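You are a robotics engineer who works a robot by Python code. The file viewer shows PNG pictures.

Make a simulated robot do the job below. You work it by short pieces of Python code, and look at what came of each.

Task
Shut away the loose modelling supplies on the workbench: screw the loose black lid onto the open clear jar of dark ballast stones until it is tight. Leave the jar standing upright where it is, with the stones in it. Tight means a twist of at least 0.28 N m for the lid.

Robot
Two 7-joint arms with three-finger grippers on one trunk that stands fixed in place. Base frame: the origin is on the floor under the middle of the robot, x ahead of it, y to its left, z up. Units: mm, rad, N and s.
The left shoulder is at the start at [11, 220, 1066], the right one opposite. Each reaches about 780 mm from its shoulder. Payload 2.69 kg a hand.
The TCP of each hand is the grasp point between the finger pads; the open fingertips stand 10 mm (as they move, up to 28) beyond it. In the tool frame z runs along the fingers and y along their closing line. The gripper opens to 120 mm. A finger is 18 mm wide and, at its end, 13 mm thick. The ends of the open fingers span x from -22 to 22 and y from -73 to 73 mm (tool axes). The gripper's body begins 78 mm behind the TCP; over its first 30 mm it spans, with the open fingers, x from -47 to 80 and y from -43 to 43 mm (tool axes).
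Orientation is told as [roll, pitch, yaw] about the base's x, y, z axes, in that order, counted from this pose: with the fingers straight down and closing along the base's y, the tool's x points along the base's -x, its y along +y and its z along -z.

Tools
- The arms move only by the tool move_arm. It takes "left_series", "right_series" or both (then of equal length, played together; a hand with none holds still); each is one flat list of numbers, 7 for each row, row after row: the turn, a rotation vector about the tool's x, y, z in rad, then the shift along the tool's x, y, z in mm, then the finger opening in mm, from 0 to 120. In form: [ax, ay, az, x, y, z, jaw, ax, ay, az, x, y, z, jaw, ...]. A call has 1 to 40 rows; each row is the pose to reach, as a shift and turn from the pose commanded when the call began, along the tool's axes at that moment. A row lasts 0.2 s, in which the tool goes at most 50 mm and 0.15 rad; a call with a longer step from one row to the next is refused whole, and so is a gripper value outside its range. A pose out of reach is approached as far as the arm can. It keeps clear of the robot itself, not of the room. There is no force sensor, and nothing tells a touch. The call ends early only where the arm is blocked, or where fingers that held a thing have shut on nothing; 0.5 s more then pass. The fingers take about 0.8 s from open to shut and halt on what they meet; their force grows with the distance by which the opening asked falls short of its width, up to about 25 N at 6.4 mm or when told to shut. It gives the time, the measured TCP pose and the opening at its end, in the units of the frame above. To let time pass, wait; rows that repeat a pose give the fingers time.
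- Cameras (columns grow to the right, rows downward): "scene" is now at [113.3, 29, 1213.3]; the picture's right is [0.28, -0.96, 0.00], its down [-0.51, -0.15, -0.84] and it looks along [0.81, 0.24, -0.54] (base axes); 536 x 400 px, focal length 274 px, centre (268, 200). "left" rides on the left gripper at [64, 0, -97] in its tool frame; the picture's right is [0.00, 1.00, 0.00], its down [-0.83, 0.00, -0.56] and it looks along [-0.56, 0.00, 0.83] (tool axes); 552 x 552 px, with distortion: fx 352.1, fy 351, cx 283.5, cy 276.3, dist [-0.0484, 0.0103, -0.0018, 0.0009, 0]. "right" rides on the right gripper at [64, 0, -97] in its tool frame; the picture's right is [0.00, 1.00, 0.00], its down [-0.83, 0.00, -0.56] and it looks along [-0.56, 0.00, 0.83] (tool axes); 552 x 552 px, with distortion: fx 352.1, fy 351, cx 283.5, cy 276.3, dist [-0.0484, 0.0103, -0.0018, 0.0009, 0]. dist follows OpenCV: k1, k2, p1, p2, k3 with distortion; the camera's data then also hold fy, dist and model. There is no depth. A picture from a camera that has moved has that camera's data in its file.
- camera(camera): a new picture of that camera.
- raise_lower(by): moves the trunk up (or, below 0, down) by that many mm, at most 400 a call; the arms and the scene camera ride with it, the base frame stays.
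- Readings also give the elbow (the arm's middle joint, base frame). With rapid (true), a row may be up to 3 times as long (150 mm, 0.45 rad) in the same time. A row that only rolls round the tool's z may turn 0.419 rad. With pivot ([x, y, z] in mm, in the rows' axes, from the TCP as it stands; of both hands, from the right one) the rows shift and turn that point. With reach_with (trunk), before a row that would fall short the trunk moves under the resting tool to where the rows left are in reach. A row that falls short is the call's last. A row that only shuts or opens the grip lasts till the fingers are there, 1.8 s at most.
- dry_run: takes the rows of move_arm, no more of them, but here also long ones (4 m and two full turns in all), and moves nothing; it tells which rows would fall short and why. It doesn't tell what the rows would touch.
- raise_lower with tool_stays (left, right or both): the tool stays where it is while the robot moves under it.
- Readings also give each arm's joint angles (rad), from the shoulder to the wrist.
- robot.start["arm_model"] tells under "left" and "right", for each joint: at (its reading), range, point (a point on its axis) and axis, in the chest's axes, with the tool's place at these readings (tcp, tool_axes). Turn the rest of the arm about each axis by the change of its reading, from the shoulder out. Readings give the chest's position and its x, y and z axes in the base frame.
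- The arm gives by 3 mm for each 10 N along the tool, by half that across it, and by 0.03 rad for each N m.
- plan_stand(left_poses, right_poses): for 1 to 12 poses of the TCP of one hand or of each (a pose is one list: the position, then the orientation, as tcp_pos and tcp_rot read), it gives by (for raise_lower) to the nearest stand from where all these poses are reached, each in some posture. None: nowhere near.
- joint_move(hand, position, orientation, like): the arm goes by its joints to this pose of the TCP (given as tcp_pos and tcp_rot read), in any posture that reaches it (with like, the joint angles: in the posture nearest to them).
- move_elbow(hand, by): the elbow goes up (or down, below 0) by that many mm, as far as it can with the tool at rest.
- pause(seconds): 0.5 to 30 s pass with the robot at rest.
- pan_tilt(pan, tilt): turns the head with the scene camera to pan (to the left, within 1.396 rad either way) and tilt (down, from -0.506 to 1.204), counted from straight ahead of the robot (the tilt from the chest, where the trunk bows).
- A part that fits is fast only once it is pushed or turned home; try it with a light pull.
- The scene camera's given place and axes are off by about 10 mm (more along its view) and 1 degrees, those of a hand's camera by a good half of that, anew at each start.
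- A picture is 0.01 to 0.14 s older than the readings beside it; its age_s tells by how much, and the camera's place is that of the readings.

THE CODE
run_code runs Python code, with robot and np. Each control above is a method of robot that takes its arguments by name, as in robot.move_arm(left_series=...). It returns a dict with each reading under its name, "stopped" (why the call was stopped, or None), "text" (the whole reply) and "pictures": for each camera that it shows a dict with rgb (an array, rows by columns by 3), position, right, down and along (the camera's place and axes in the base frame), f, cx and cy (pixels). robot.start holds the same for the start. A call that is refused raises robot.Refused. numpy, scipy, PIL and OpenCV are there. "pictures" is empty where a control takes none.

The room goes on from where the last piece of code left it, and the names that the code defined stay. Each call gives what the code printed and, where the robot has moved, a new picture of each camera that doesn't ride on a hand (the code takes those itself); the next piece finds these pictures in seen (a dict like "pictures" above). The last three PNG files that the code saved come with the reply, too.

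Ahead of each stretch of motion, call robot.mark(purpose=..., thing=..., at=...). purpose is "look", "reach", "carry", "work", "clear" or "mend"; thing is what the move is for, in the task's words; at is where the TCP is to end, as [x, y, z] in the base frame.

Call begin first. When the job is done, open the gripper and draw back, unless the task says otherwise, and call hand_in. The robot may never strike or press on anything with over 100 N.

Request:
begin()

```text
The code runs in /workdir/runs/start0.
t: 0.0
left_tcp_pos: [317.9, 251.9, 1187.2]
left_tcp_rot: [0.001, 0.0, 0.0]
left_width: 120.3
left_joint angles: [2.958, 0.661, 0.958, 1.429, -0.73, -1.946, 0.637]
left_elbow: [113.5, 379.3, 1288.4]
right_tcp_pos: [333.0, -83.8, 1168.5]
right_tcp_rot: [0.0, 0.0, 0.0]
right_width: 119.9
right_joint angles: [2.875, 0.257, 1.005, 1.339, -0.517, -1.735, 0.843]
right_elbow: [147.7, -272.0, 1319.1]
trunk travel left (down, up): [-428.0, 10.0]
chest position: [-9.0, -0.8, 1070.1]
chest axes: [[0.984, 0.0, -0.1782], [0.0, 1.0, 0.0], [0.1782, 0.0, 0.984]]
head pan, tilt: [0.288, 0.567]
at 0 s; pictures: scene
```

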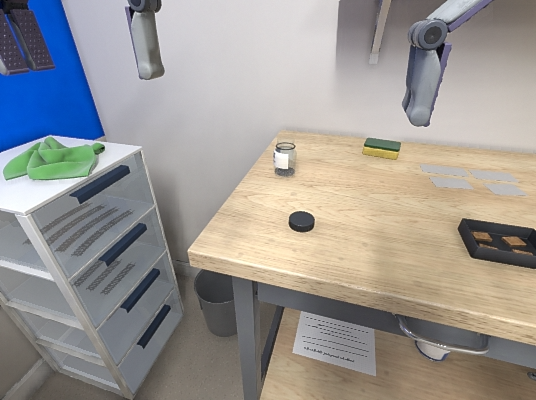

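```python
from PIL import Image
import cv2
s=robot.start
for k,v in s.items():
    if k not in('pictures','text'): print(k,v)
def show(p,name,scale=2,crop=None):
    im=Image.fromarray(np.asarray(p['rgb']).astype(np.uint8))
    if crop: im=im.crop(crop)
    im=im.resize((int(im.width*scale),int(im.height*scale)),Image.LANCZOS); im.save(name)
P={}
for c in ['scene','left','right']:
    r=robot.camera(camera=c); p=r['pictures'][c]; P[c]=p
    print(c,{k:v for k,v in p.items() if k!='rgb'})
    show(p,c+'.png',2)
```

```text
stopped None
t 0.0
left_tcp_pos [317.9, 251.9, 1187.2]
left_tcp_rot [0.001, 0.0, 0.0]
left_width 120.3
left_joint angles [2.958, 0.661, 0.958, 1.429, -0.73, -1.946, 0.637]
left_elbow [113.5, 379.3, 1288.4]
right_tcp_pos [333.0, -83.8, 1168.5]
right_tcp_rot [0.0, 0.0, 0.0]
right_width 119.9
right_joint angles [2.875, 0.257, 1.005, 1.339, -0.517, -1.735, 0.843]
right_elbow [147.7, -272.0, 1319.1]
trunk travel left (down, up) [-428.0, 10.0]
chest position [-9.0, -0.8, 1070.1]
chest axes [[0.984, 0.0, -0.1782], [0.0, 1.0, 0.0], [0.1782, 0.0, 0.984]]
head pan, tilt [0.288, 0.567]
arm_model {'left': {'at': [2.95763, 0.66078, 0.95853, 1.42908, -0.73025, -1.94569, 0.63705], 'range': [[-1.15192, 2.96706], [-0.40143, 2.56563], [-2.56563, 2.56563], [0.03491, 2.51327], [-2.86234, 2.86234], [-2.00713, 2.00713], [-3.00197, 3.00197]], 'point': [[20.0, 154.2, 0.0], [20.0, 220.2, 0.0], [32.6, 273.8, 67.8], [80.7, 380.6, 237.0], [139.8, 352.9, 299.8], [262.4, 251.8, 390.1], [272.2, 251.8, 336.0]], 'axis': [[0.0, -1.0, 0.0], [-0.9831, 0.0, 0.183], [-0.1445, -0.6137, -0.7762], [0.7399, 0.4538, -0.4965], [-0.6708, 0.5529, -0.4943], [-0.5848, -0.8042, -0.106], [-0.1788, 0.0003, 0.9839]], 'slides': [False, False, False, False, False, False, False], 'tcp': [301.8, 251.7, 173.3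], 'tool_axes': [[-0.9839, -0.0007, -0.1788], [-0.0006, 1.0, -0.0005], [0.1788, -0.0003, -0.9839]]}, 'right': {'at': [2.87421, 0.25587, 1.00461, 1.33867, -0.51609, -1.73433, 0.84247], 'range': [[-1.15192, 2.96706], [-0.40143, 2.56563], [-2.56563, 2.56563], [0.03491, 2.51327], [-2.86234, 2.86234], [-2.00713, 2.00713], [-3.00197, 3.00197]], 'point': [[20.0, -154.2, 0.0], [20.0, -220.2, 0.0], [42.3, -242.3, 81.5], [110.7, -270.8, 273.5], [167.1, -219.7, 322.7], [279.9, -85.2, 373.3], [289.7, -85.2, 319.2]], 'axis': [[0.0, -1.0, 0.0], [0.9645, 0.0, -0.2642], [0.2556, -0.253, 0.9331], [-0.7781, 0.519, 0.3539], [0.6172, 0.7363, 0.2772], [0.7344, -0.6656, 0.1329], [0.1781, 0.0, -0.984]], 'slides': [False, False, False, False, False, False, False], 'tcp': [319.2, -85.2, 156.5], 'tool_axes': [[-0.984, -0.0001, -0.1781], [-0.0001, 1.0, 0.0], [0.1781, 0.0, -0.984]]}}
scene {'position': array([ 113.3,   29. , 1213.3]), 'right': array([ 0.2845, -0.9587,  0.    ]), 'down': array([-0.5149, -0.1528, -0.8435]), 'along': array([ 0.8087,  0.24  , -0.5371]), 'f': 274.5, 'cx': 268.0, 'cy': 200.0, 'age_s': 0.034}
left {'position': array([ 256.3,  250.8, 1282.2]), 'right': array([ 5.3e-03,  1.0e+00, -4.0e-04]), 'down': array([ 0.8308, -0.0042,  0.5567]), 'along': array([ 0.5566, -0.0032, -0.8308]), 'f': 352.1, 'cx': 283.5, 'cy': 276.3, 'fy': 351.0, 'dist': array([-0.0484,  0.0103, -0.0018,  0.0009,  0.    ]), 'model': 'radial', 'age_s': 0.055}
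right {'position': array([ 267.1,  -85.5, 1263.6]), 'right': array([-4.e-03,  1.e+00, -6.e-04]), 'down': array([0.8306, 0.0036, 0.557 ]), 'along': array([ 0.557 ,  0.0018, -0.8306]), 'f': 352.1, 'cx': 283.5, 'cy': 276.3, 'fy': 351.0, 'dist': array([-0.0484,  0.0103, -0.0018,  0.0009,  0.    ]), 'model': 'radial', 'age_s': 0.025}
at 0 s; pictures: scene.png, left.png, right.png
```

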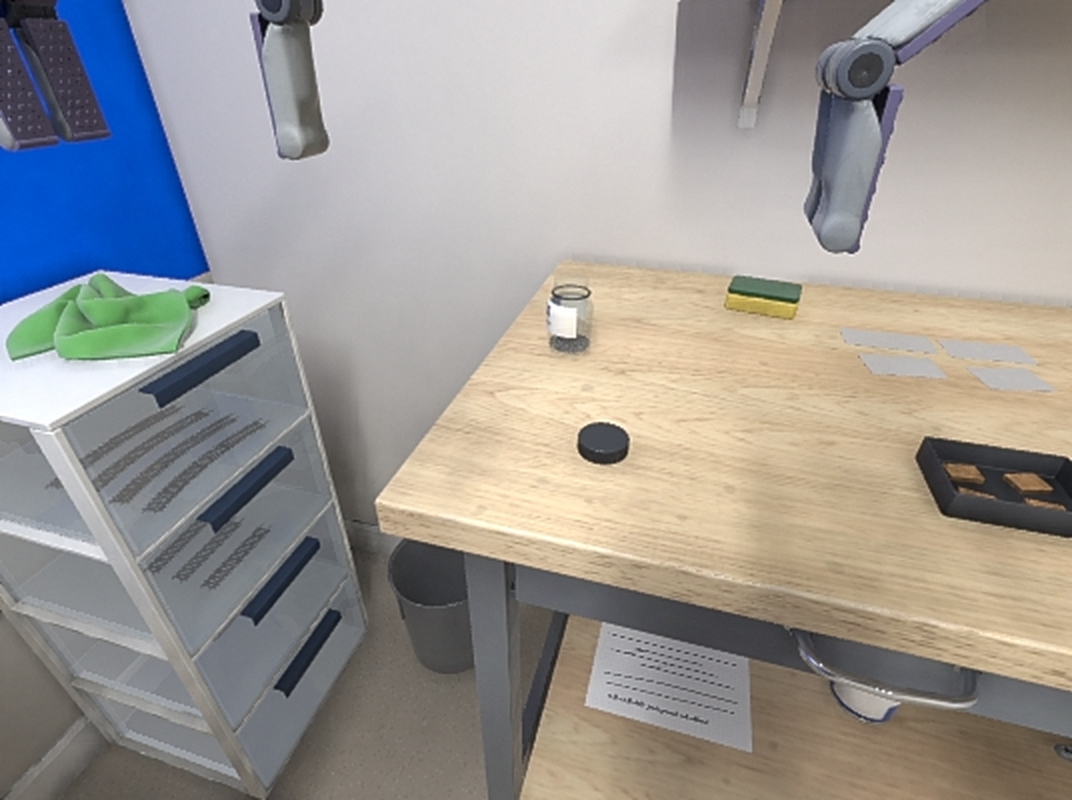

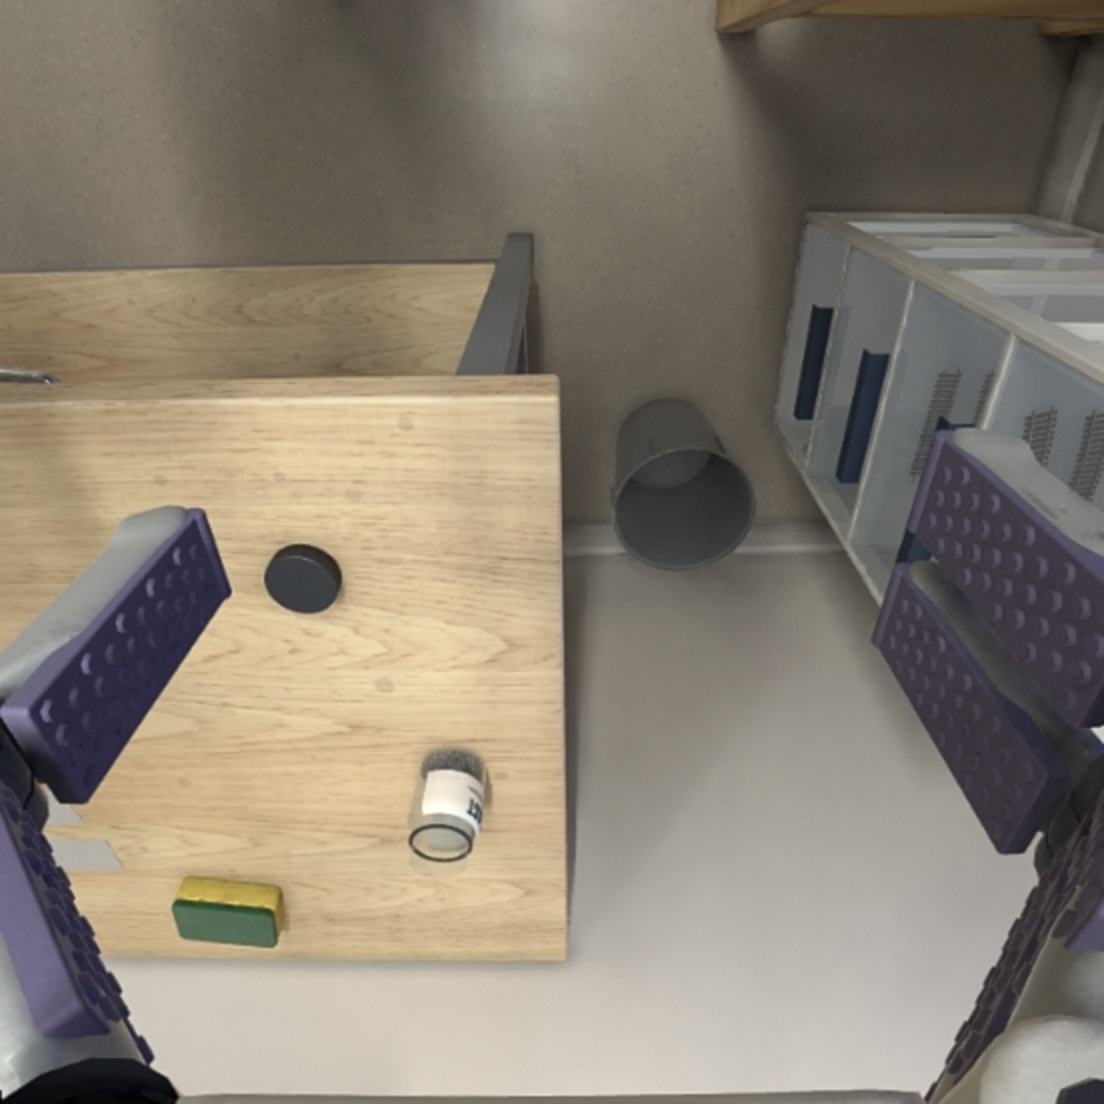

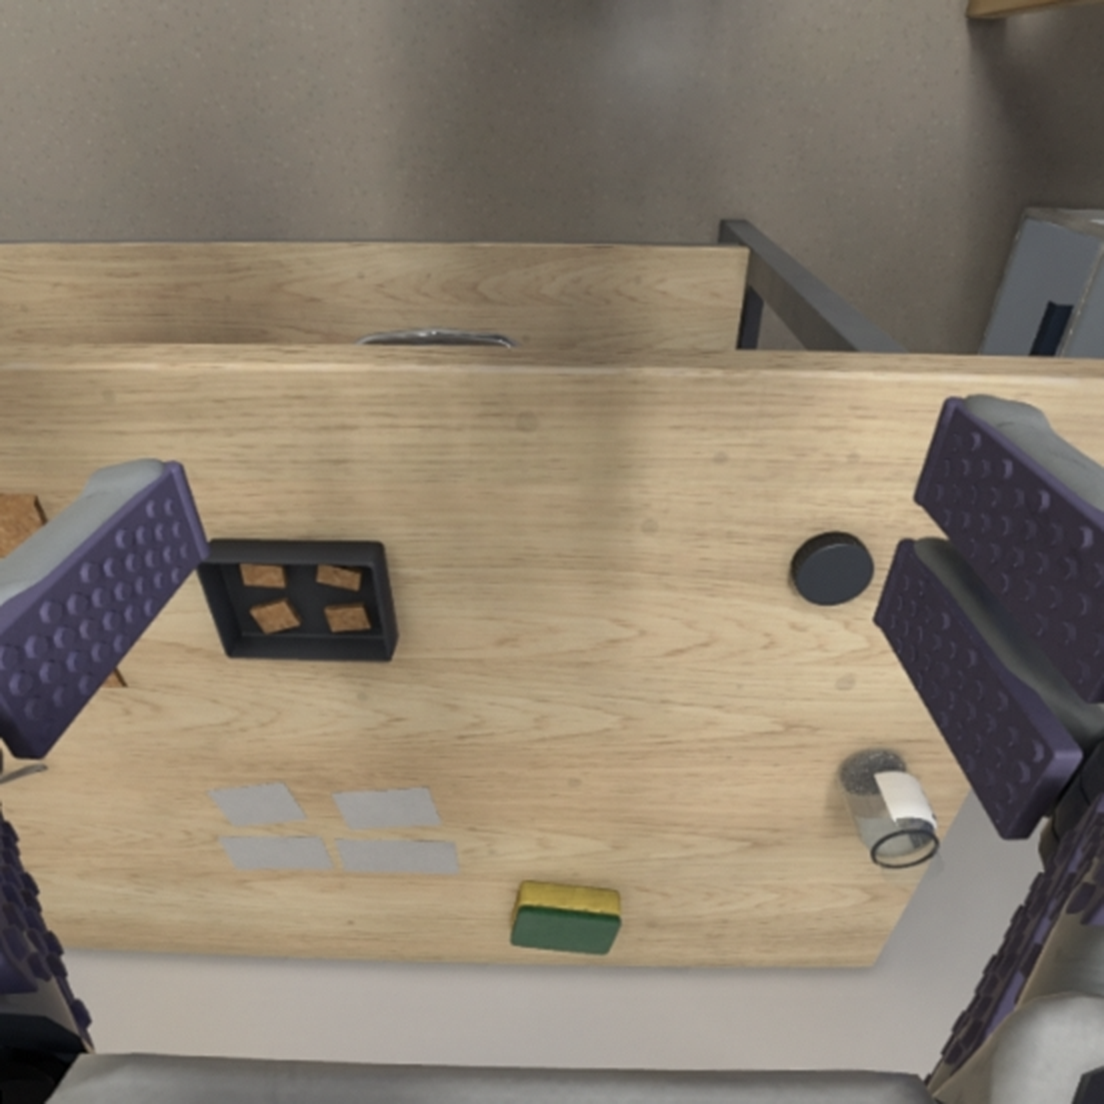

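```python
def crops(lst,name,scale=8):
    ims=[]
    for p,(u,v,h) in lst:
        im=Image.fromarray(np.asarray(p['rgb']).astype(np.uint8)).crop((u-h,v-h,u+h,v+h)).resize((2*h*scale,2*h*scale),Image.BICUBIC)
        ims.append(np.array(im))
    Image.fromarray(np.hstack(ims)).save(name)
crops([(P['scene'],(285,160,40)),(P['left'],(224,405,40)),(P['right'],(444,405,40))],'jar.png',6)
crops([(P['scene'],(302,221,30)),(P['left'],(152,289,30)),(P['right'],(416,284,30))],'lid.png',8)
```

```text
at 0 s; pictures: jar.png, lid.png
```

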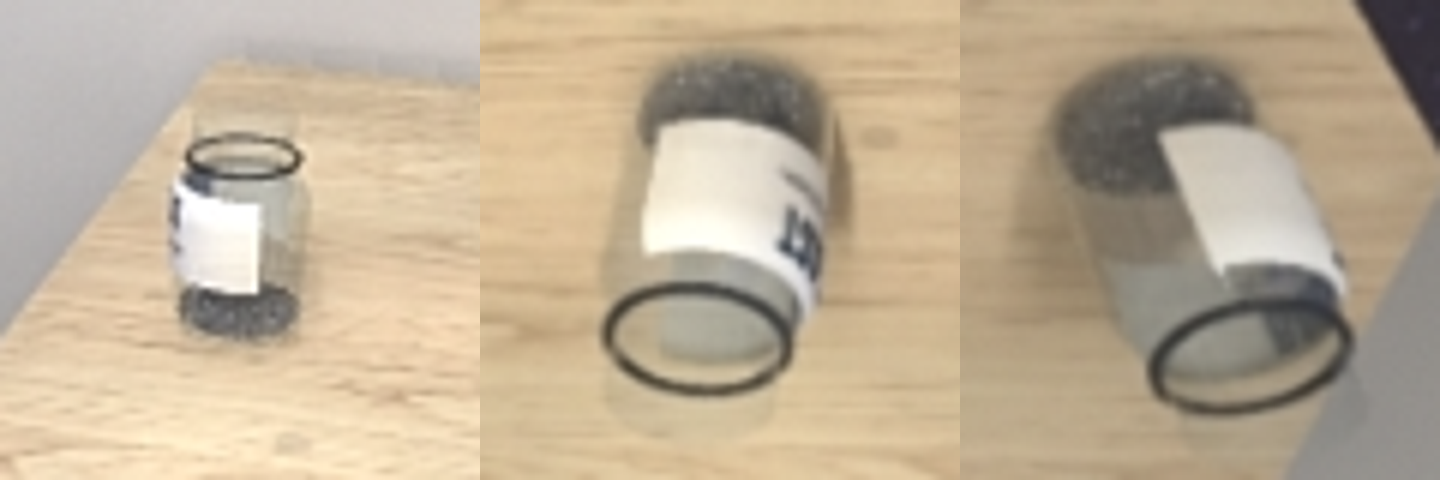

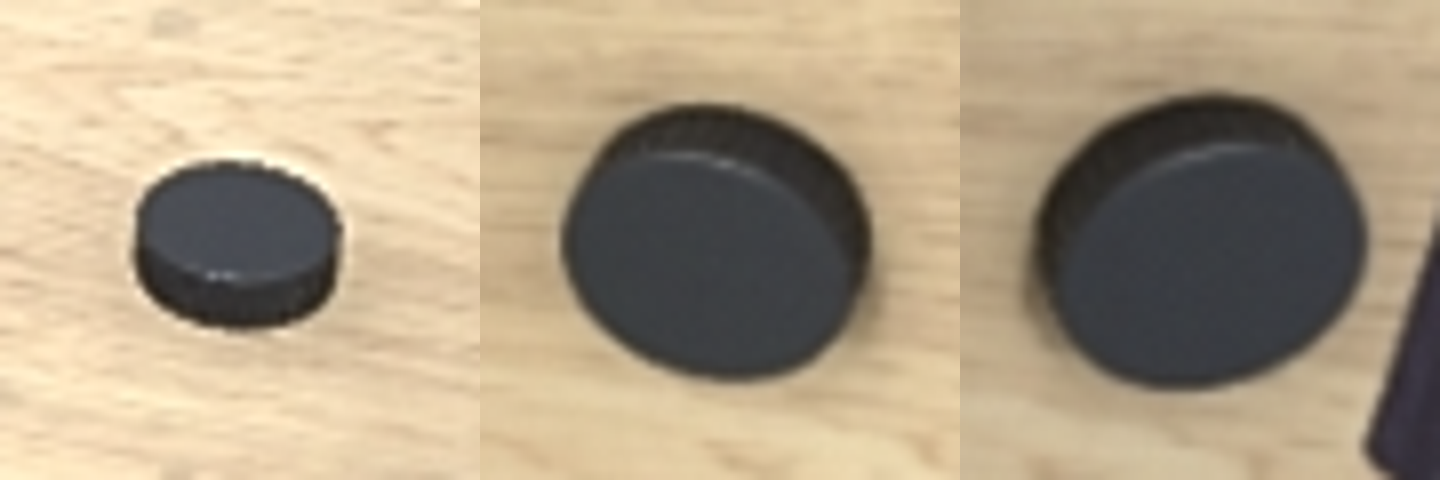

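```python
def ray(p,u,v):
    if 'dist' in p:
        K=np.array([[p['f'],0,p['cx']],[0,p['fy'],p['cy']],[0,0,1]])
        x,y=cv2.undistortPoints(np.array([[[u,v]]],float),K,np.array(p['dist']))[0,0]
    else:
        x,y=(u-p['cx'])/p['f'],(v-p['cy'])/p['f']
    d=np.array(p['along'])+x*np.array(p['right'])+y*np.array(p['down'])
    return np.array(p['position'],float),d/np.linalg.norm(d)
def proj(p,X):
    X=np.atleast_2d(X)-np.array(p['position'])
    z=X@np.array(p['along']);x=X@np.array(p['right'])/z;y=X@np.array(p['down'])/z
    if 'dist' in p:
        k1,k2,p1,p2,k3=p['dist'];r2=x*x+y*y;s=1+k1*r2+k2*r2**2+k3*r2**3
        x,y=x*s+2*p1*x*y+p2*(r2+2*x*x),y*s+p1*(r2+2*y*y)+2*p2*x*y
    return np.c_[p['cx']+p['f']*x,p['cy']+p.get('fy',p['f'])*y]
def tri(obs):
    A=np.zeros((3,3));b=np.zeros(3);R=[]
    for p,u,v in obs:
        o,d=ray(p,u,v);M=np.eye(3)-np.outer(d,d);A+=M;b+=M@o;R.append((o,M))
    X=np.linalg.solve(A,b)
    return X.round(1),[round(float(np.linalg.norm(M@(X-o))),1) for o,M in R]
def onz(p,u,v,z):
    o,d=ray(p,u,v);return o+d*(z-o[2])/d[2]
S,L,R_=P['scene'],P['left'],P['right']
ring=[(S,245+244/6,120+157/6),(L,184+(698-480)/6,365+338/6),(R_,404+(1251-960)/6,365+356/6)]
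lid=[(S,272+239/8,191+221/8),(L,122+(707-480)/8,259+266/8),(R_,386+(1212-960)/8,254+265/8)]
for n,o in(('ring',ring),('lid',lid)):
    print(n,tri(o),tri(o[1:]),tri(o[:2]),tri(o[::2]))
bot=[(S,245+240/6,120+315/6),(L,184+(730-480)/6,365+112/6),(R_,404+(1155-960)/6,365+122/6)]
print('bot',tri(bot),tri(bot[1:]))
print('far corner',tri([(S,280.5,130),(L,283.5,480),(R_,436,483)]),tri([(L,283.5,480),(R_,436,483)]))
print('near corner',tri([(S,188,250.5),(L,279,197.5)]))
print('knot',tri([(L,192.5,342.5),(R_,423,341)]))
print('knot2',tri([(L,80,240.5),(R_,360,229)]))
```

```text
ring (array([714.8, 158.5, 974.8]), [5.6, 4.3, 2.7]) (array([715.5, 155.7, 975.8]), [2.1, 2.1]) (array([706. , 159.6, 980. ]), [4.3, 4.3]) (array([733.8, 167.2, 963.2]), [1.9, 1.9])
lid (array([517.9,  80.7, 918.3]), [4.2, 5.6, 3.7]) (array([518.3,  78.6, 919.4]), [4.2, 4.2]) (array([517.7,  82. , 921. ]), [4.5, 4.5]) (array([520.1,  83.2, 912.3]), [2.5, 2.5])
bot (array([712. , 157.7, 907.7]), [5.3, 4.5, 2.0]) (array([712.1, 155.1, 909.5]), [2.1, 2.1])
far corner (array([1048.2,  250.4,  899.8]), [9.3, 5.2, 5.0]) (array([1051.8,  246.3,  899.5]), [1.9, 1.9])
near corner (array([399.1, 247. , 904.3]), [3.9, 3.9])
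knot (array([622.4, 114.2, 904.9]), [3.5, 3.5])
knot2 (array([448.5,   1.8, 905.8]), [5.4, 5.4])
at 0 s; pictures: none, as the robot has not moved
```

```python
from scipy.spatial.transform import Rotation as Rot
R0=np.diag([-1.,1,-1])
def rpy2R(r): return Rot.from_euler('xyz',r).as_matrix()@R0
def R2rpy(R): return Rot.from_matrix(R@R0.T).as_euler('xyz')
def ps(l=None,r=None):
    kw={}
    if l is not None: kw['left_poses']=[list(map(float,x)) for x in l]
    if r is not None: kw['right_poses']=[list(map(float,x)) for x in r]
    try:
        o=robot.plan_stand(**kw); return o['text']
    except robot.Refused as e: return 'REF '+str(e)
for yaw in (0,1.57,-1.57):
    print(yaw,'L lid',ps(l=[[518,80,915,0,0,yaw]]))
    print(yaw,'L jar',ps(l=[[715,157,990,0,0,yaw]]))
    print(yaw,'R lid',ps(r=[[518,80,915,0,0,yaw]]))
    print(yaw,'R jar',ps(r=[[715,157,990,0,0,yaw]]))
for yaw in (0,0.5,1.0):
  for pitch in (-1.57,-1.2,-0.9):
    print(yaw,pitch,'R side',ps(r=[[715,157,940,0,pitch,yaw]]))
```

```text
0 L lid by: -100.0
0 L jar by: None
0 R lid by: None
0 R jar by: None
1.57 L lid by: -100.0
1.57 L jar by: None
1.57 R lid by: None
1.57 R jar by: None
-1.57 L lid by: -100.0
-1.57 L jar by: None
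-1.57 R lid by: None
-1.57 R jar by: None
0 -1.57 R side by: None
0 -1.2 R side by: None
0 -0.9 R side by: None
0.5 -1.57 R side by: -200.0
0.5 -1.2 R side by: None
0.5 -0.9 R side by: None
1.0 -1.57 R side by: None
1.0 -1.2 R side by: None
1.0 -0.9 R side by: None
at 0 s; pictures: scene
```

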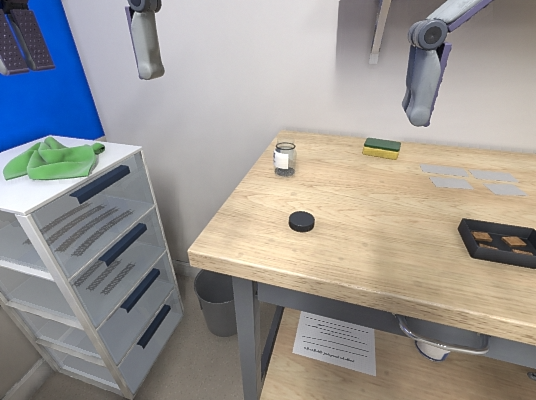

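```python
import time
t0=time.time()
for x in (520,550,580,610,640,670):
    print(x,'L vert',ps(l=[[x,157,990,0,0,0]]))
for pitch in (-0.3,-0.45,-0.6,-0.75,-0.9,-1.05,-1.2):
    print(pitch,'L jar',[ps(l=[[715,157,990,0,pitch,yaw]]) for yaw in (-1.2,-0.9,-0.6,-0.3,0,0.3,0.6,0.9)])
print(time.time()-t0)
o=robot.dry_run(left_series=[0,0,0,-(715-317.9),157-251.9,1187-990,120]);print(o)
```

```text
520 L vert by: 0.0
550 L vert by: None
580 L vert by: None
610 L vert by: None
640 L vert by: None
670 L vert by: None
-0.3 L jar ['by: None', 'by: None', 'by: None', 'by: None', 'by: None', 'by: None', 'by: None', 'by: None']
-0.45 L jar ['by: None', 'by: None', 'by: None', 'by: None', 'by: None', 'by: None', 'by: None', 'by: None']
-0.6 L jar ['by: None', 'by: None', 'by: None', 'by: None', 'by: None', 'by: None', 'by: None', 'by: None']
-0.75 L jar ['by: None', 'by: None', 'by: None', 'by: None', 'by: None', 'by: None', 'by: None', 'by: None']
-0.9 L jar ['by: None', 'by: None', 'by: None', 'by: -100.0', 'by: -100.0', 'by: None', 'by: None', 'by: None']
-1.05 L jar ['by: None', 'by: None', 'by: -100.0', 'by: -100.0', 'by: -100.0', 'by: -100.0', 'by: None', 'by: None']
-1.2 L jar ['by: None', 'by: None', 'by: -100.0', 'by: -100.0', 'by: -100.0', 'by: -100.0', 'by: -100.0', 'by: None']
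7.046748161315918
{'stopped': None, 'text': 'left hand would fall short: row 1 (row 1: the arm is stretched; short by 219.0 mm and 0.0 rad; no clear posture reaches the last pose from here; with reach_with the robot looks for a place from which the rows are in reach)', 'left hand would fall short': 'row 1 (row 1: the arm is stretched; short by 219.0 mm and 0.0 rad; no clear posture reaches the last pose from here; with reach_with the robot looks for a place from which the rows are in reach)', 'pictures': {}}
at 0 s; pictures: scene
```

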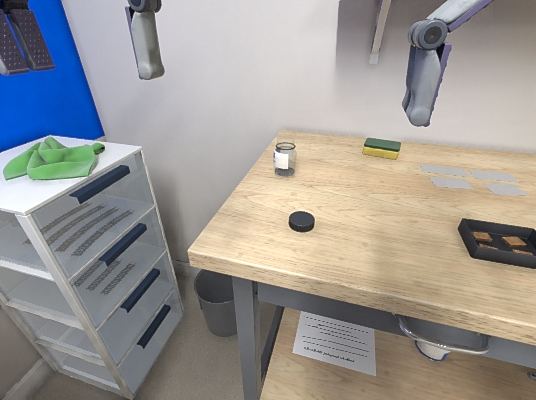

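```python
def maxx(f,lo=500,hi=1000):
    best=None
    for i in range(7):
        m=(lo+hi)/2;o=f(m)
        if 'None' in o or 'REF' in o: hi=m
        else: lo=m;best=o
    return round(lo),best
for z in (1070,1000,950,900,850,750,650):
    print(z,maxx(lambda x:ps(l=[[x,220,z,0,-1.5,0]])))
for z,pitch,yaw in((950,-1.57,0.5),(950,-1.4,0.5),(940,-1.3,0.5),(950,-1.57,0.7),(950,-1.4,0.7),(950,-1.57,0.85)):
    print(z,pitch,yaw,maxx(lambda x:ps(r=[[x,157,z,0,pitch,yaw]]),600,850))
```

```text
1070 (793, 'by: -100.0')
1000 (805, 'by: -100.0')
950 (812, 'by: -200.0')
900 (824, 'by: -300.0')
850 (840, 'by: -300.0')
750 (867, 'by: -400.0')
650 (879, 'by: -400.0')
950 -1.57 0.5 (715, 'by: -200.0')
950 -1.4 0.5 (704, 'by: -100.0')
940 -1.3 0.5 (698, 'by: -100.0')
950 -1.57 0.7 (711, 'by: -200.0')
950 -1.4 0.7 (700, 'by: -100.0')
950 -1.57 0.85 (698, 'by: -200.0')
at 0 s; pictures: scene
```

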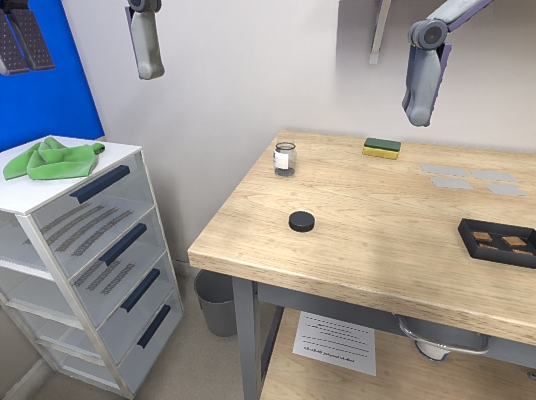

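```python
cur={h:(np.array(s[h+'_tcp_pos'],float),rpy2R(s[h+'_tcp_rot'])) for h in('left','right')}
def rel(h,p,R,jaw,base=None):
    p0,Rr=base or cur[h]
    return list(map(float,np.r_[Rot.from_matrix(Rr.T@R).as_rotvec(),Rr.T@(np.array(p,float)-p0),jaw]))
def dry(h,poses):
    rows=sum([rel(h,p,R,120) for p,R in poses],[])
    try: return robot.dry_run(**{h+'_series':rows})['text']
    except robot.Refused as e: return 'REF '+str(e)
sh={'left':np.array([11,220,1066.]),'right':np.array([11,-220,1066.])}
for x in (500,520,540,550,560,570,600):
    p=np.array([x,-220,930.]);print(x,round(np.linalg.norm(p+[0,0,220]-sh['right'])),dry('right',[(p,R0)]))
for tilt in(0,0.1,0.15,0.2,0.25,0.3):
    R=rpy2R([0,-tilt,0.53]);p=np.array([518,80,912.])-R[:,2]*20
    print(tilt,round(np.linalg.norm(p-220*R[:,2]-sh['right'])),dry('right',[(p,R)]),ps(r=[list(p)+[0,-tilt,0.53]]))
print(dry('left',[([518,80,932],R0)]))
```

```text
500 496 every row is in reach
520 516 every row is in reach
540 536 every row is in reach
550 546 every row is in reach
560 555 every row is in reach
570 565 right hand would fall short: row 1 (row 1: the arm is stretched; short by 4.0 mm and 0.0 rad; the last pose is in reach with the trunk moved by -50.0 mm; with reach_with the robot looks for a place from which the rows are in reach)
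600 595 right hand would fall short: row 1 (row 1: the arm is stretched; short by 52.0 mm and 0.0 rad; no clear posture reaches the last pose from here; it does with the tool turned by [0.367, -0.367, 0.0] rad about the base axes; with reach_with the robot looks for a place from which the rows are in reach)
0 595 right hand would fall short: row 1 (row 1: the arm would meet the robot's body; short by 53.0 mm and 0.07 rad; no clear posture reaches the last pose from here; it does with the tool turned by [0.506, -0.14, 0.0] rad about the base axes; with reach_with the robot looks for a place from which the rows are in reach) by: None
0.1 571 right hand would fall short: row 1 (row 1: the arm would meet the robot's body; short by 16.0 mm and 0.017 rad; the last pose is in reach with the trunk moved by -50.0 mm; with reach_with the robot looks for a place from which the rows are in reach) by: None
0.15 559 every row is in reach by: None
0.2 547 every row is in reach by: None
0.25 536 every row is in reach by: -100.0
0.3 524 every row is in reach by: -100.0
every row is in reach
at 0 s; pictures: scene
```

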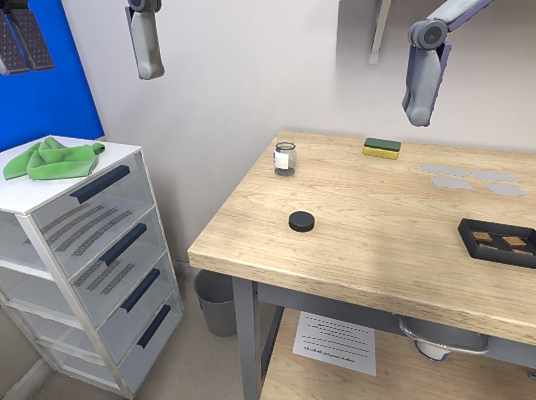

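```python
def sideR(yaw,p):
    z=np.array([np.cos(yaw)*np.cos(p),np.sin(yaw)*np.cos(p),-np.sin(p)])
    x=np.array([np.cos(yaw)*np.sin(p),np.sin(yaw)*np.sin(p),np.cos(p)])
    return np.c_[x,np.cross(z,x),z]
def pose(p,R): return list(np.r_[p,R2rpy(R)])
pp=np.radians(15)
for yaw in (0.4,0.52,0.65):
    Rj=sideR(yaw,pp);pj=np.array([715,157,936.])-12*Rj[:,2]
    print(yaw,pj.round(),R2rpy(Rj).round(3),ps(r=[pose(pj,Rj)]),'|',dry('right',[(pj,Rj)]))
for W in ([480,120],[470,130],[460,120],[490,100]):
  for yaw in (0.6,0.9):
    Rj=sideR(yaw,pp);pj=np.array(W+[936.])-12*Rj[:,2]
    Rf=sideR(0.52,pp);pf=np.array([705,151,936.])-12*Rf[:,2]
    print(W,yaw,ps(l=[[518,80,932,0,0,0],W+[1030,0,0,0],W+[1000,0,0,2]],r=[pose(pj,Rj),pose(pf,Rf),pose(pj,Rj)]))
AM=s['arm_model']
def fk(h,q,chest=None):
    m=AM[h];R=np.eye(3);t=np.zeros(3);pts=[]
    for i in range(7):
        a=np.array(m['axis'][i]);a=a/np.linalg.norm(a);c=np.array(m['point'][i])
        pts.append(R@c+t)
        Ri=Rot.from_rotvec(a*(q[i]-m['at'][i])).as_matrix()
        t=R@(c-Ri@c)+t;R=R@Ri
    p=R@np.array(m['tcp'])+t;Rt=R@np.array(m['tool_axes']).T
    cp,cR=chest
    return cR@p+cp,cR@Rt,np.array(pts)@cR.T+cp
chest0=(np.array(s['chest position']),np.array(s['chest axes']).T)
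for h in('left','right'):
    p,R,pts=fk(h,s[h+'_joint angles'],chest0);print(p.round(1),R.round(3),pts.round())
```

```text
0.4 [704. 152. 939.] [ 0.     1.309 -2.742] by: None | right hand would fall short: row 1 (row 1: joint 2 at its end (1 is at the shoulder); short by 22.0 mm and 0.122 rad; the last pose is in reach with the trunk moved by -50.0 mm; with reach_with the robot looks for a place from which the rows are in reach)
0.52 [705. 151. 939.] [ 0.     1.309 -2.622] by: None | right hand would fall short: row 1 (row 1: joint 2 at its end (1 is at the shoulder); short by 18.0 mm and 0.087 rad; the last pose is in reach with the trunk moved by -50.0 mm; with reach_with the robot looks for a place from which the rows are in reach)
0.65 [706. 150. 939.] [ 0.     1.309 -2.492] by: None | right hand would fall short: row 1 (row 1: the arm is stretched; short by 31.0 mm and 0.157 rad; the last pose is in reach with the trunk moved by -50.0 mm; with reach_with the robot looks for a place from which the rows are in reach)
[480, 120] 0.6 by: -100.0
[480, 120] 0.9 by: -100.0
[470, 130] 0.6 by: -100.0
[470, 130] 0.9 by: -100.0
[460, 120] 0.6 by: -100.0
[460, 120] 0.9 by: -100.0
[490, 100] 0.6 by: None
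[490, 100] 0.9 by: None
[ 318.8  251.1 1186.9] [[-1.    -0.001  0.   ]
 [-0.001  1.    -0.   ]
 [-0.    -0.    -1.   ]] [[  11.  153. 1067.]
 [  11.  219. 1067.]
 [  35.  273. 1131.]
 [ 113.  380. 1289.]
 [ 182.  352. 1340.]
 [ 319.  251. 1407.]
 [ 319.  251. 1352.]]
[ 332.9  -86.4 1167.6] [[-1.     0.001  0.001]
 [ 0.001  1.    -0.   ]
 [-0.001 -0.    -1.   ]] [[  11. -155. 1067.]
 [  11. -221. 1067.]
 [  47. -243. 1143.]
 [ 148. -272. 1320.]
 [ 213. -221. 1358.]
 [ 333.  -86. 1388.]
 [ 333.  -86. 1333.]]
at 0 s; pictures: scene
```

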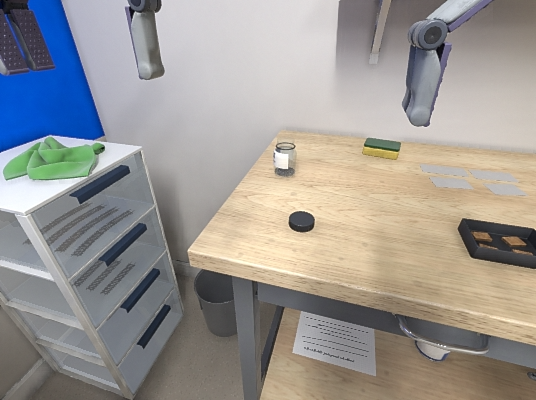

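```python
def grid(p,box,scale,name=None,step=10,gain=1.0,pts=None):
    a=np.clip(np.asarray(p['rgb']).astype(float)*gain,0,255).astype(np.uint8)
    im=np.array(Image.fromarray(a).crop(box).resize(((box[2]-box[0])*scale,(box[3]-box[1])*scale),Image.BICUBIC))
    for u in range((box[0]//step+1)*step,box[2],step):
        x=int((u-box[0]+.5)*scale);cv2.line(im,(x,0),(x,8),(255,255,0),1);cv2.putText(im,str(u),(x-12,20),0,0.35,(255,255,0),1)
    for v in range((box[1]//step+1)*step,box[3],step):
        y=int((v-box[1]+.5)*scale);cv2.line(im,(0,y),(8,y),(255,255,0),1);cv2.putText(im,str(v),(10,y+4),0,0.35,(255,255,0),1)
    if pts is not None:
        for k,pl in enumerate(pts):
            col=[(255,0,0),(0,255,0),(0,200,255),(255,0,255),(255,160,0)][k%5]
            for u,v in pl: cv2.circle(im,(int(round((u-box[0]+.5)*scale)),int(round((v-box[1]+.5)*scale))),1,col,-1)
    if name: Image.fromarray(im).save(name)
    return im
for h in('left','right'):
    a=grid(P[h],(0,190,130,440),5,step=20,gain=1.4);b=grid(P[h],(422,190,552,440),5,step=20,gain=1.4)
    Image.fromarray(np.hstack([a,b])).save(h+'_f.png')
```

```text
at 0 s; pictures: left_f.png, right_f.png
```

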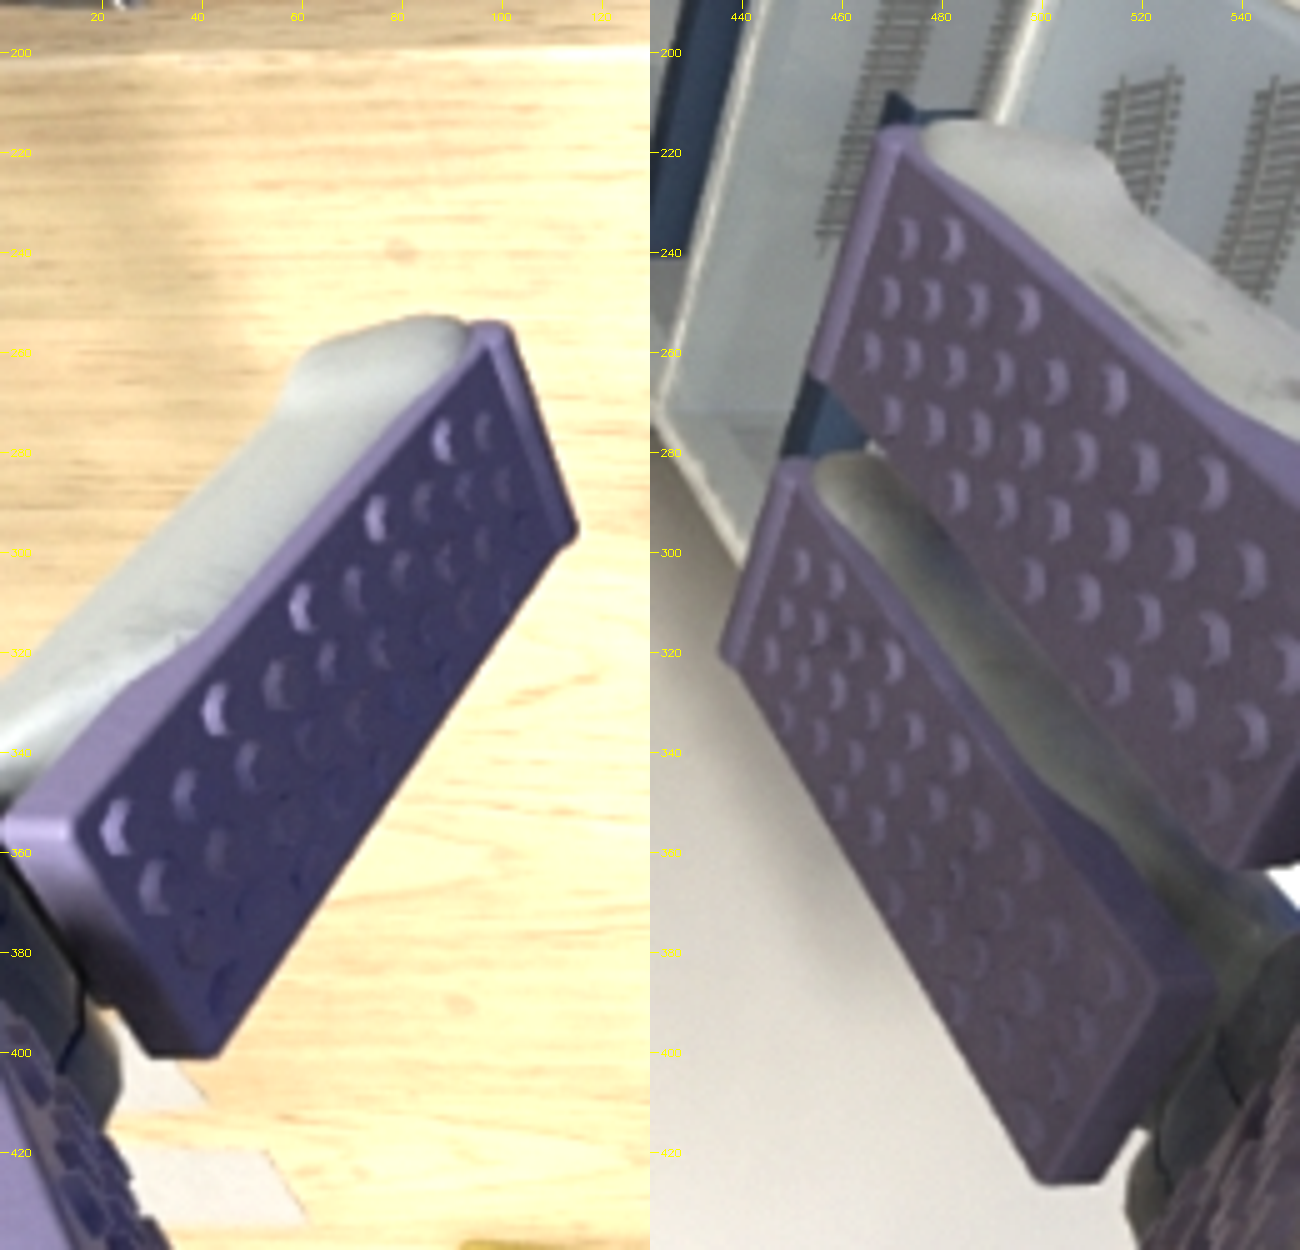

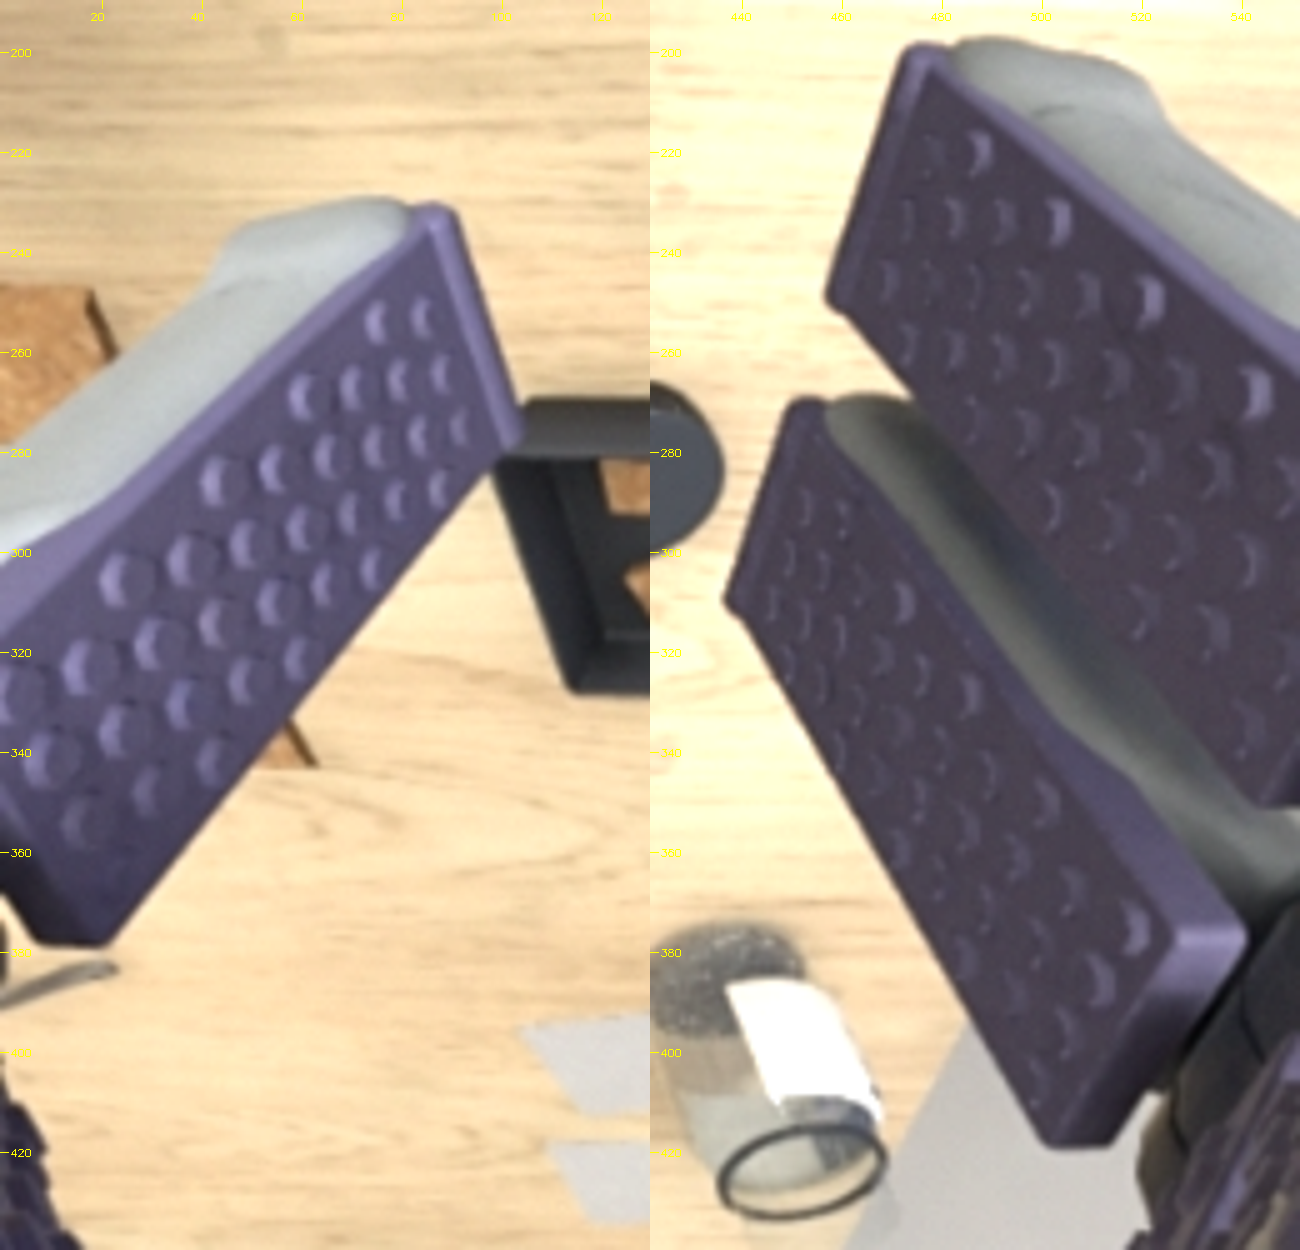

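```python
from scipy.optimize import least_squares
def A_(x,y): return (x/5-.5,190+y/5-.5)
def B_(x,y): return (422+(x-650)/5-.5,190+y/5-.5)
# order: single tip +x, tip -x, base +x, base -x ; double: tip +22, tip+4, tip-4, tip-22, base+4, base-4, base-22
FO={'left':[A_(507,322),A_(581,535),A_(70,825),A_(212,1063),B_(886,127),B_(809,372),B_(783,460),B_(718,660),B_(1228,874),B_(1160,978),B_(1040,1190)],
    'right':[A_(452,203),A_(526,442),None,A_(103,950),B_(907,44),B_(823,303),B_(790,397),B_(722,605),B_(1262,812),B_(1178,935),B_(1048,1153)]}
def fpts(Lp,w=60,xo=22,xi=4):
    z=10;b=10-Lp
    return np.array([[9,-w,z],[-9,-w,z],[9,-w,b],[-9,-w,b],[xo,w,z],[xi,w,z],[-xi,w,z],[-xo,w,z],[xi,w,b],[-xi,w,b],[-xo,w,b]],float)
C0=np.c_[[0,1,0],[-0.8305,0,-0.557],[-0.557,0,0.8305]]
def camtool(m,p=np.zeros(3),R=np.eye(3),rgb=None):
    C=R@C0@Rot.from_rotvec(m[3:]).as_matrix()
    d={k:P['left'][k] for k in('f','fy','cx','cy','dist')}
    d.update(position=p+R@(np.array([64,0,-97.])+m[:3]),right=C[:,0],down=C[:,1],along=C[:,2],rgb=rgb);return d
def fres(x):
    r=[]
    for i,h in enumerate(('left','right')):
        uv=proj(camtool(x[6*i:6*i+6]),fpts(x[12]))
        r+= [uv[k]-o for k,o in enumerate(FO[h]) if o is not None]
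    return np.concatenate(r)
sol=least_squares(lambda x:np.r_[fres(x),x[3:6]/0.015,x[9:12]/0.015],np.r_[np.zeros(12),40])
np.set_printoptions(suppress=True,precision=3,linewidth=160)
print(sol.x,fres(sol.x).round(1))
M={'left':sol.x[:6],'right':sol.x[6:12]}
L2=camtool(M['left'],*cur['left'],L['rgb']);R2=camtool(M['right'],*cur['right'],R_['rgb'])
for n,o in(('ring',ring),('lid',lid),('bot',bot)):
    print(n,tri([(L2,o[1][1]-.5,o[1][2]-.5),(R2,o[2][1]-.5,o[2][2]-.5)]))
print(tri([(L2,192,342),(R2,422.5,340.5)]),tri([(L2,79.5,240),(R2,359.5,228.5)]),tri([(L2,283,479.5),(R2,435.5,482.5)]))
```

```text
[ 0.701 -0.202  3.796  0.025  0.012  0.008 -6.208  2.094  4.901  0.021  0.007 -0.017 46.99 ] [-0.3 -1.2 -1.3 -0.2  0.2 -1.6  1.8  2.3 -0.7 -0.8  0.4 -1.1 -0.2  0.6  1.  -0.5 -0.8 -1.1  0.1  0.9 -0.5  2.1 -0.3 -0.6 -0.9 -1.6  1.1  1.8  0.1 -0.7  0.5
 -0.5  0.6  1.2  0.9  0.8 -1.6 -1.4  0.8 -1.1 -0.9  2.2]
ring (array([708.9, 162.5, 961.9]), [1.0, 1.0])
lid (array([513.1,  84.2, 907.2]), [0.4, 0.4])
bot (array([705.6, 162.6, 894.4]), [1.3, 1.3])
(array([616.6, 120.9, 890.9]), [0.5, 0.5]) (array([443.8,   6.6, 893.7]), [0.0, 0.0]) (array([1039.7,  256.1,  879.6]), [0.3, 0.3])
at 0 s; pictures: none, as the robot has not moved
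```

```python
V=[]  # all views
def upd(r):
    global last
    last=r
    for h in('left','right'):
        if h+'_tcp_pos' in r: cur[h]=(np.array(r[h+'_tcp_pos'],float),rpy2R(r[h+'_tcp_rot']))
    return r
def snap(cams=('scene','left','right')):
    out={}
    for c in cams:
        r=robot.camera(camera=c);p=r['pictures'][c]
        v=dict(cam=c,pic=p,rgb=np.asarray(p['rgb']).astype(np.uint8),pose=cur.get(c),poses=dict(cur),i=len(V));V.append(v);out[c]=v
    return out
for c in('scene','left','right'):
    V.append(dict(cam=c,pic=P[c],rgb=np.asarray(P[c]['rgb']).astype(np.uint8),pose=cur.get(c),poses=dict(cur),i=len(V)))
robot.mark(purpose='reach',thing='black lid',at=[518,80,932])
r=upd(robot.raise_lower(by=-100));print(r['text'])
o=snap()
show(o['left']['pic'],'left.png',1.5);show(o['right']['pic'],'right.png',1.5)
```

```text
t: 1.8
left_tcp_pos: [373.6, 252.0, 1003.8]
left_tcp_rot: [-0.002, 0.238, 0.0]
left_width: 120.3
left_joint angles: [2.958, 0.728, 1.129, 1.473, -0.787, -2.011, 0.737]
left_elbow: [211.1, 394.8, 1130.8]
right_tcp_pos: [332.8, -85.0, 1068.3]
right_tcp_rot: [-0.003, -0.003, 0.002]
right_width: 119.9
right_joint angles: [2.967, 0.398, 1.531, 1.473, -0.742, -1.93, 1.215]
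right_elbow: [226.9, -307.9, 1173.4]
trunk travel left (down, up): [-328.0, 110.0]
chest position: [37.8, -0.4, 964.9]
chest axes: [[0.8815, 0.0, -0.4722], [0.0, 1.0, 0.0], [0.4722, 0.0, 0.8815]]
head pan, tilt: [0.288, 0.567]
the left hand was carried 54.0 mm aside
at 2 s; pictures: scene, left.png, right.png
```

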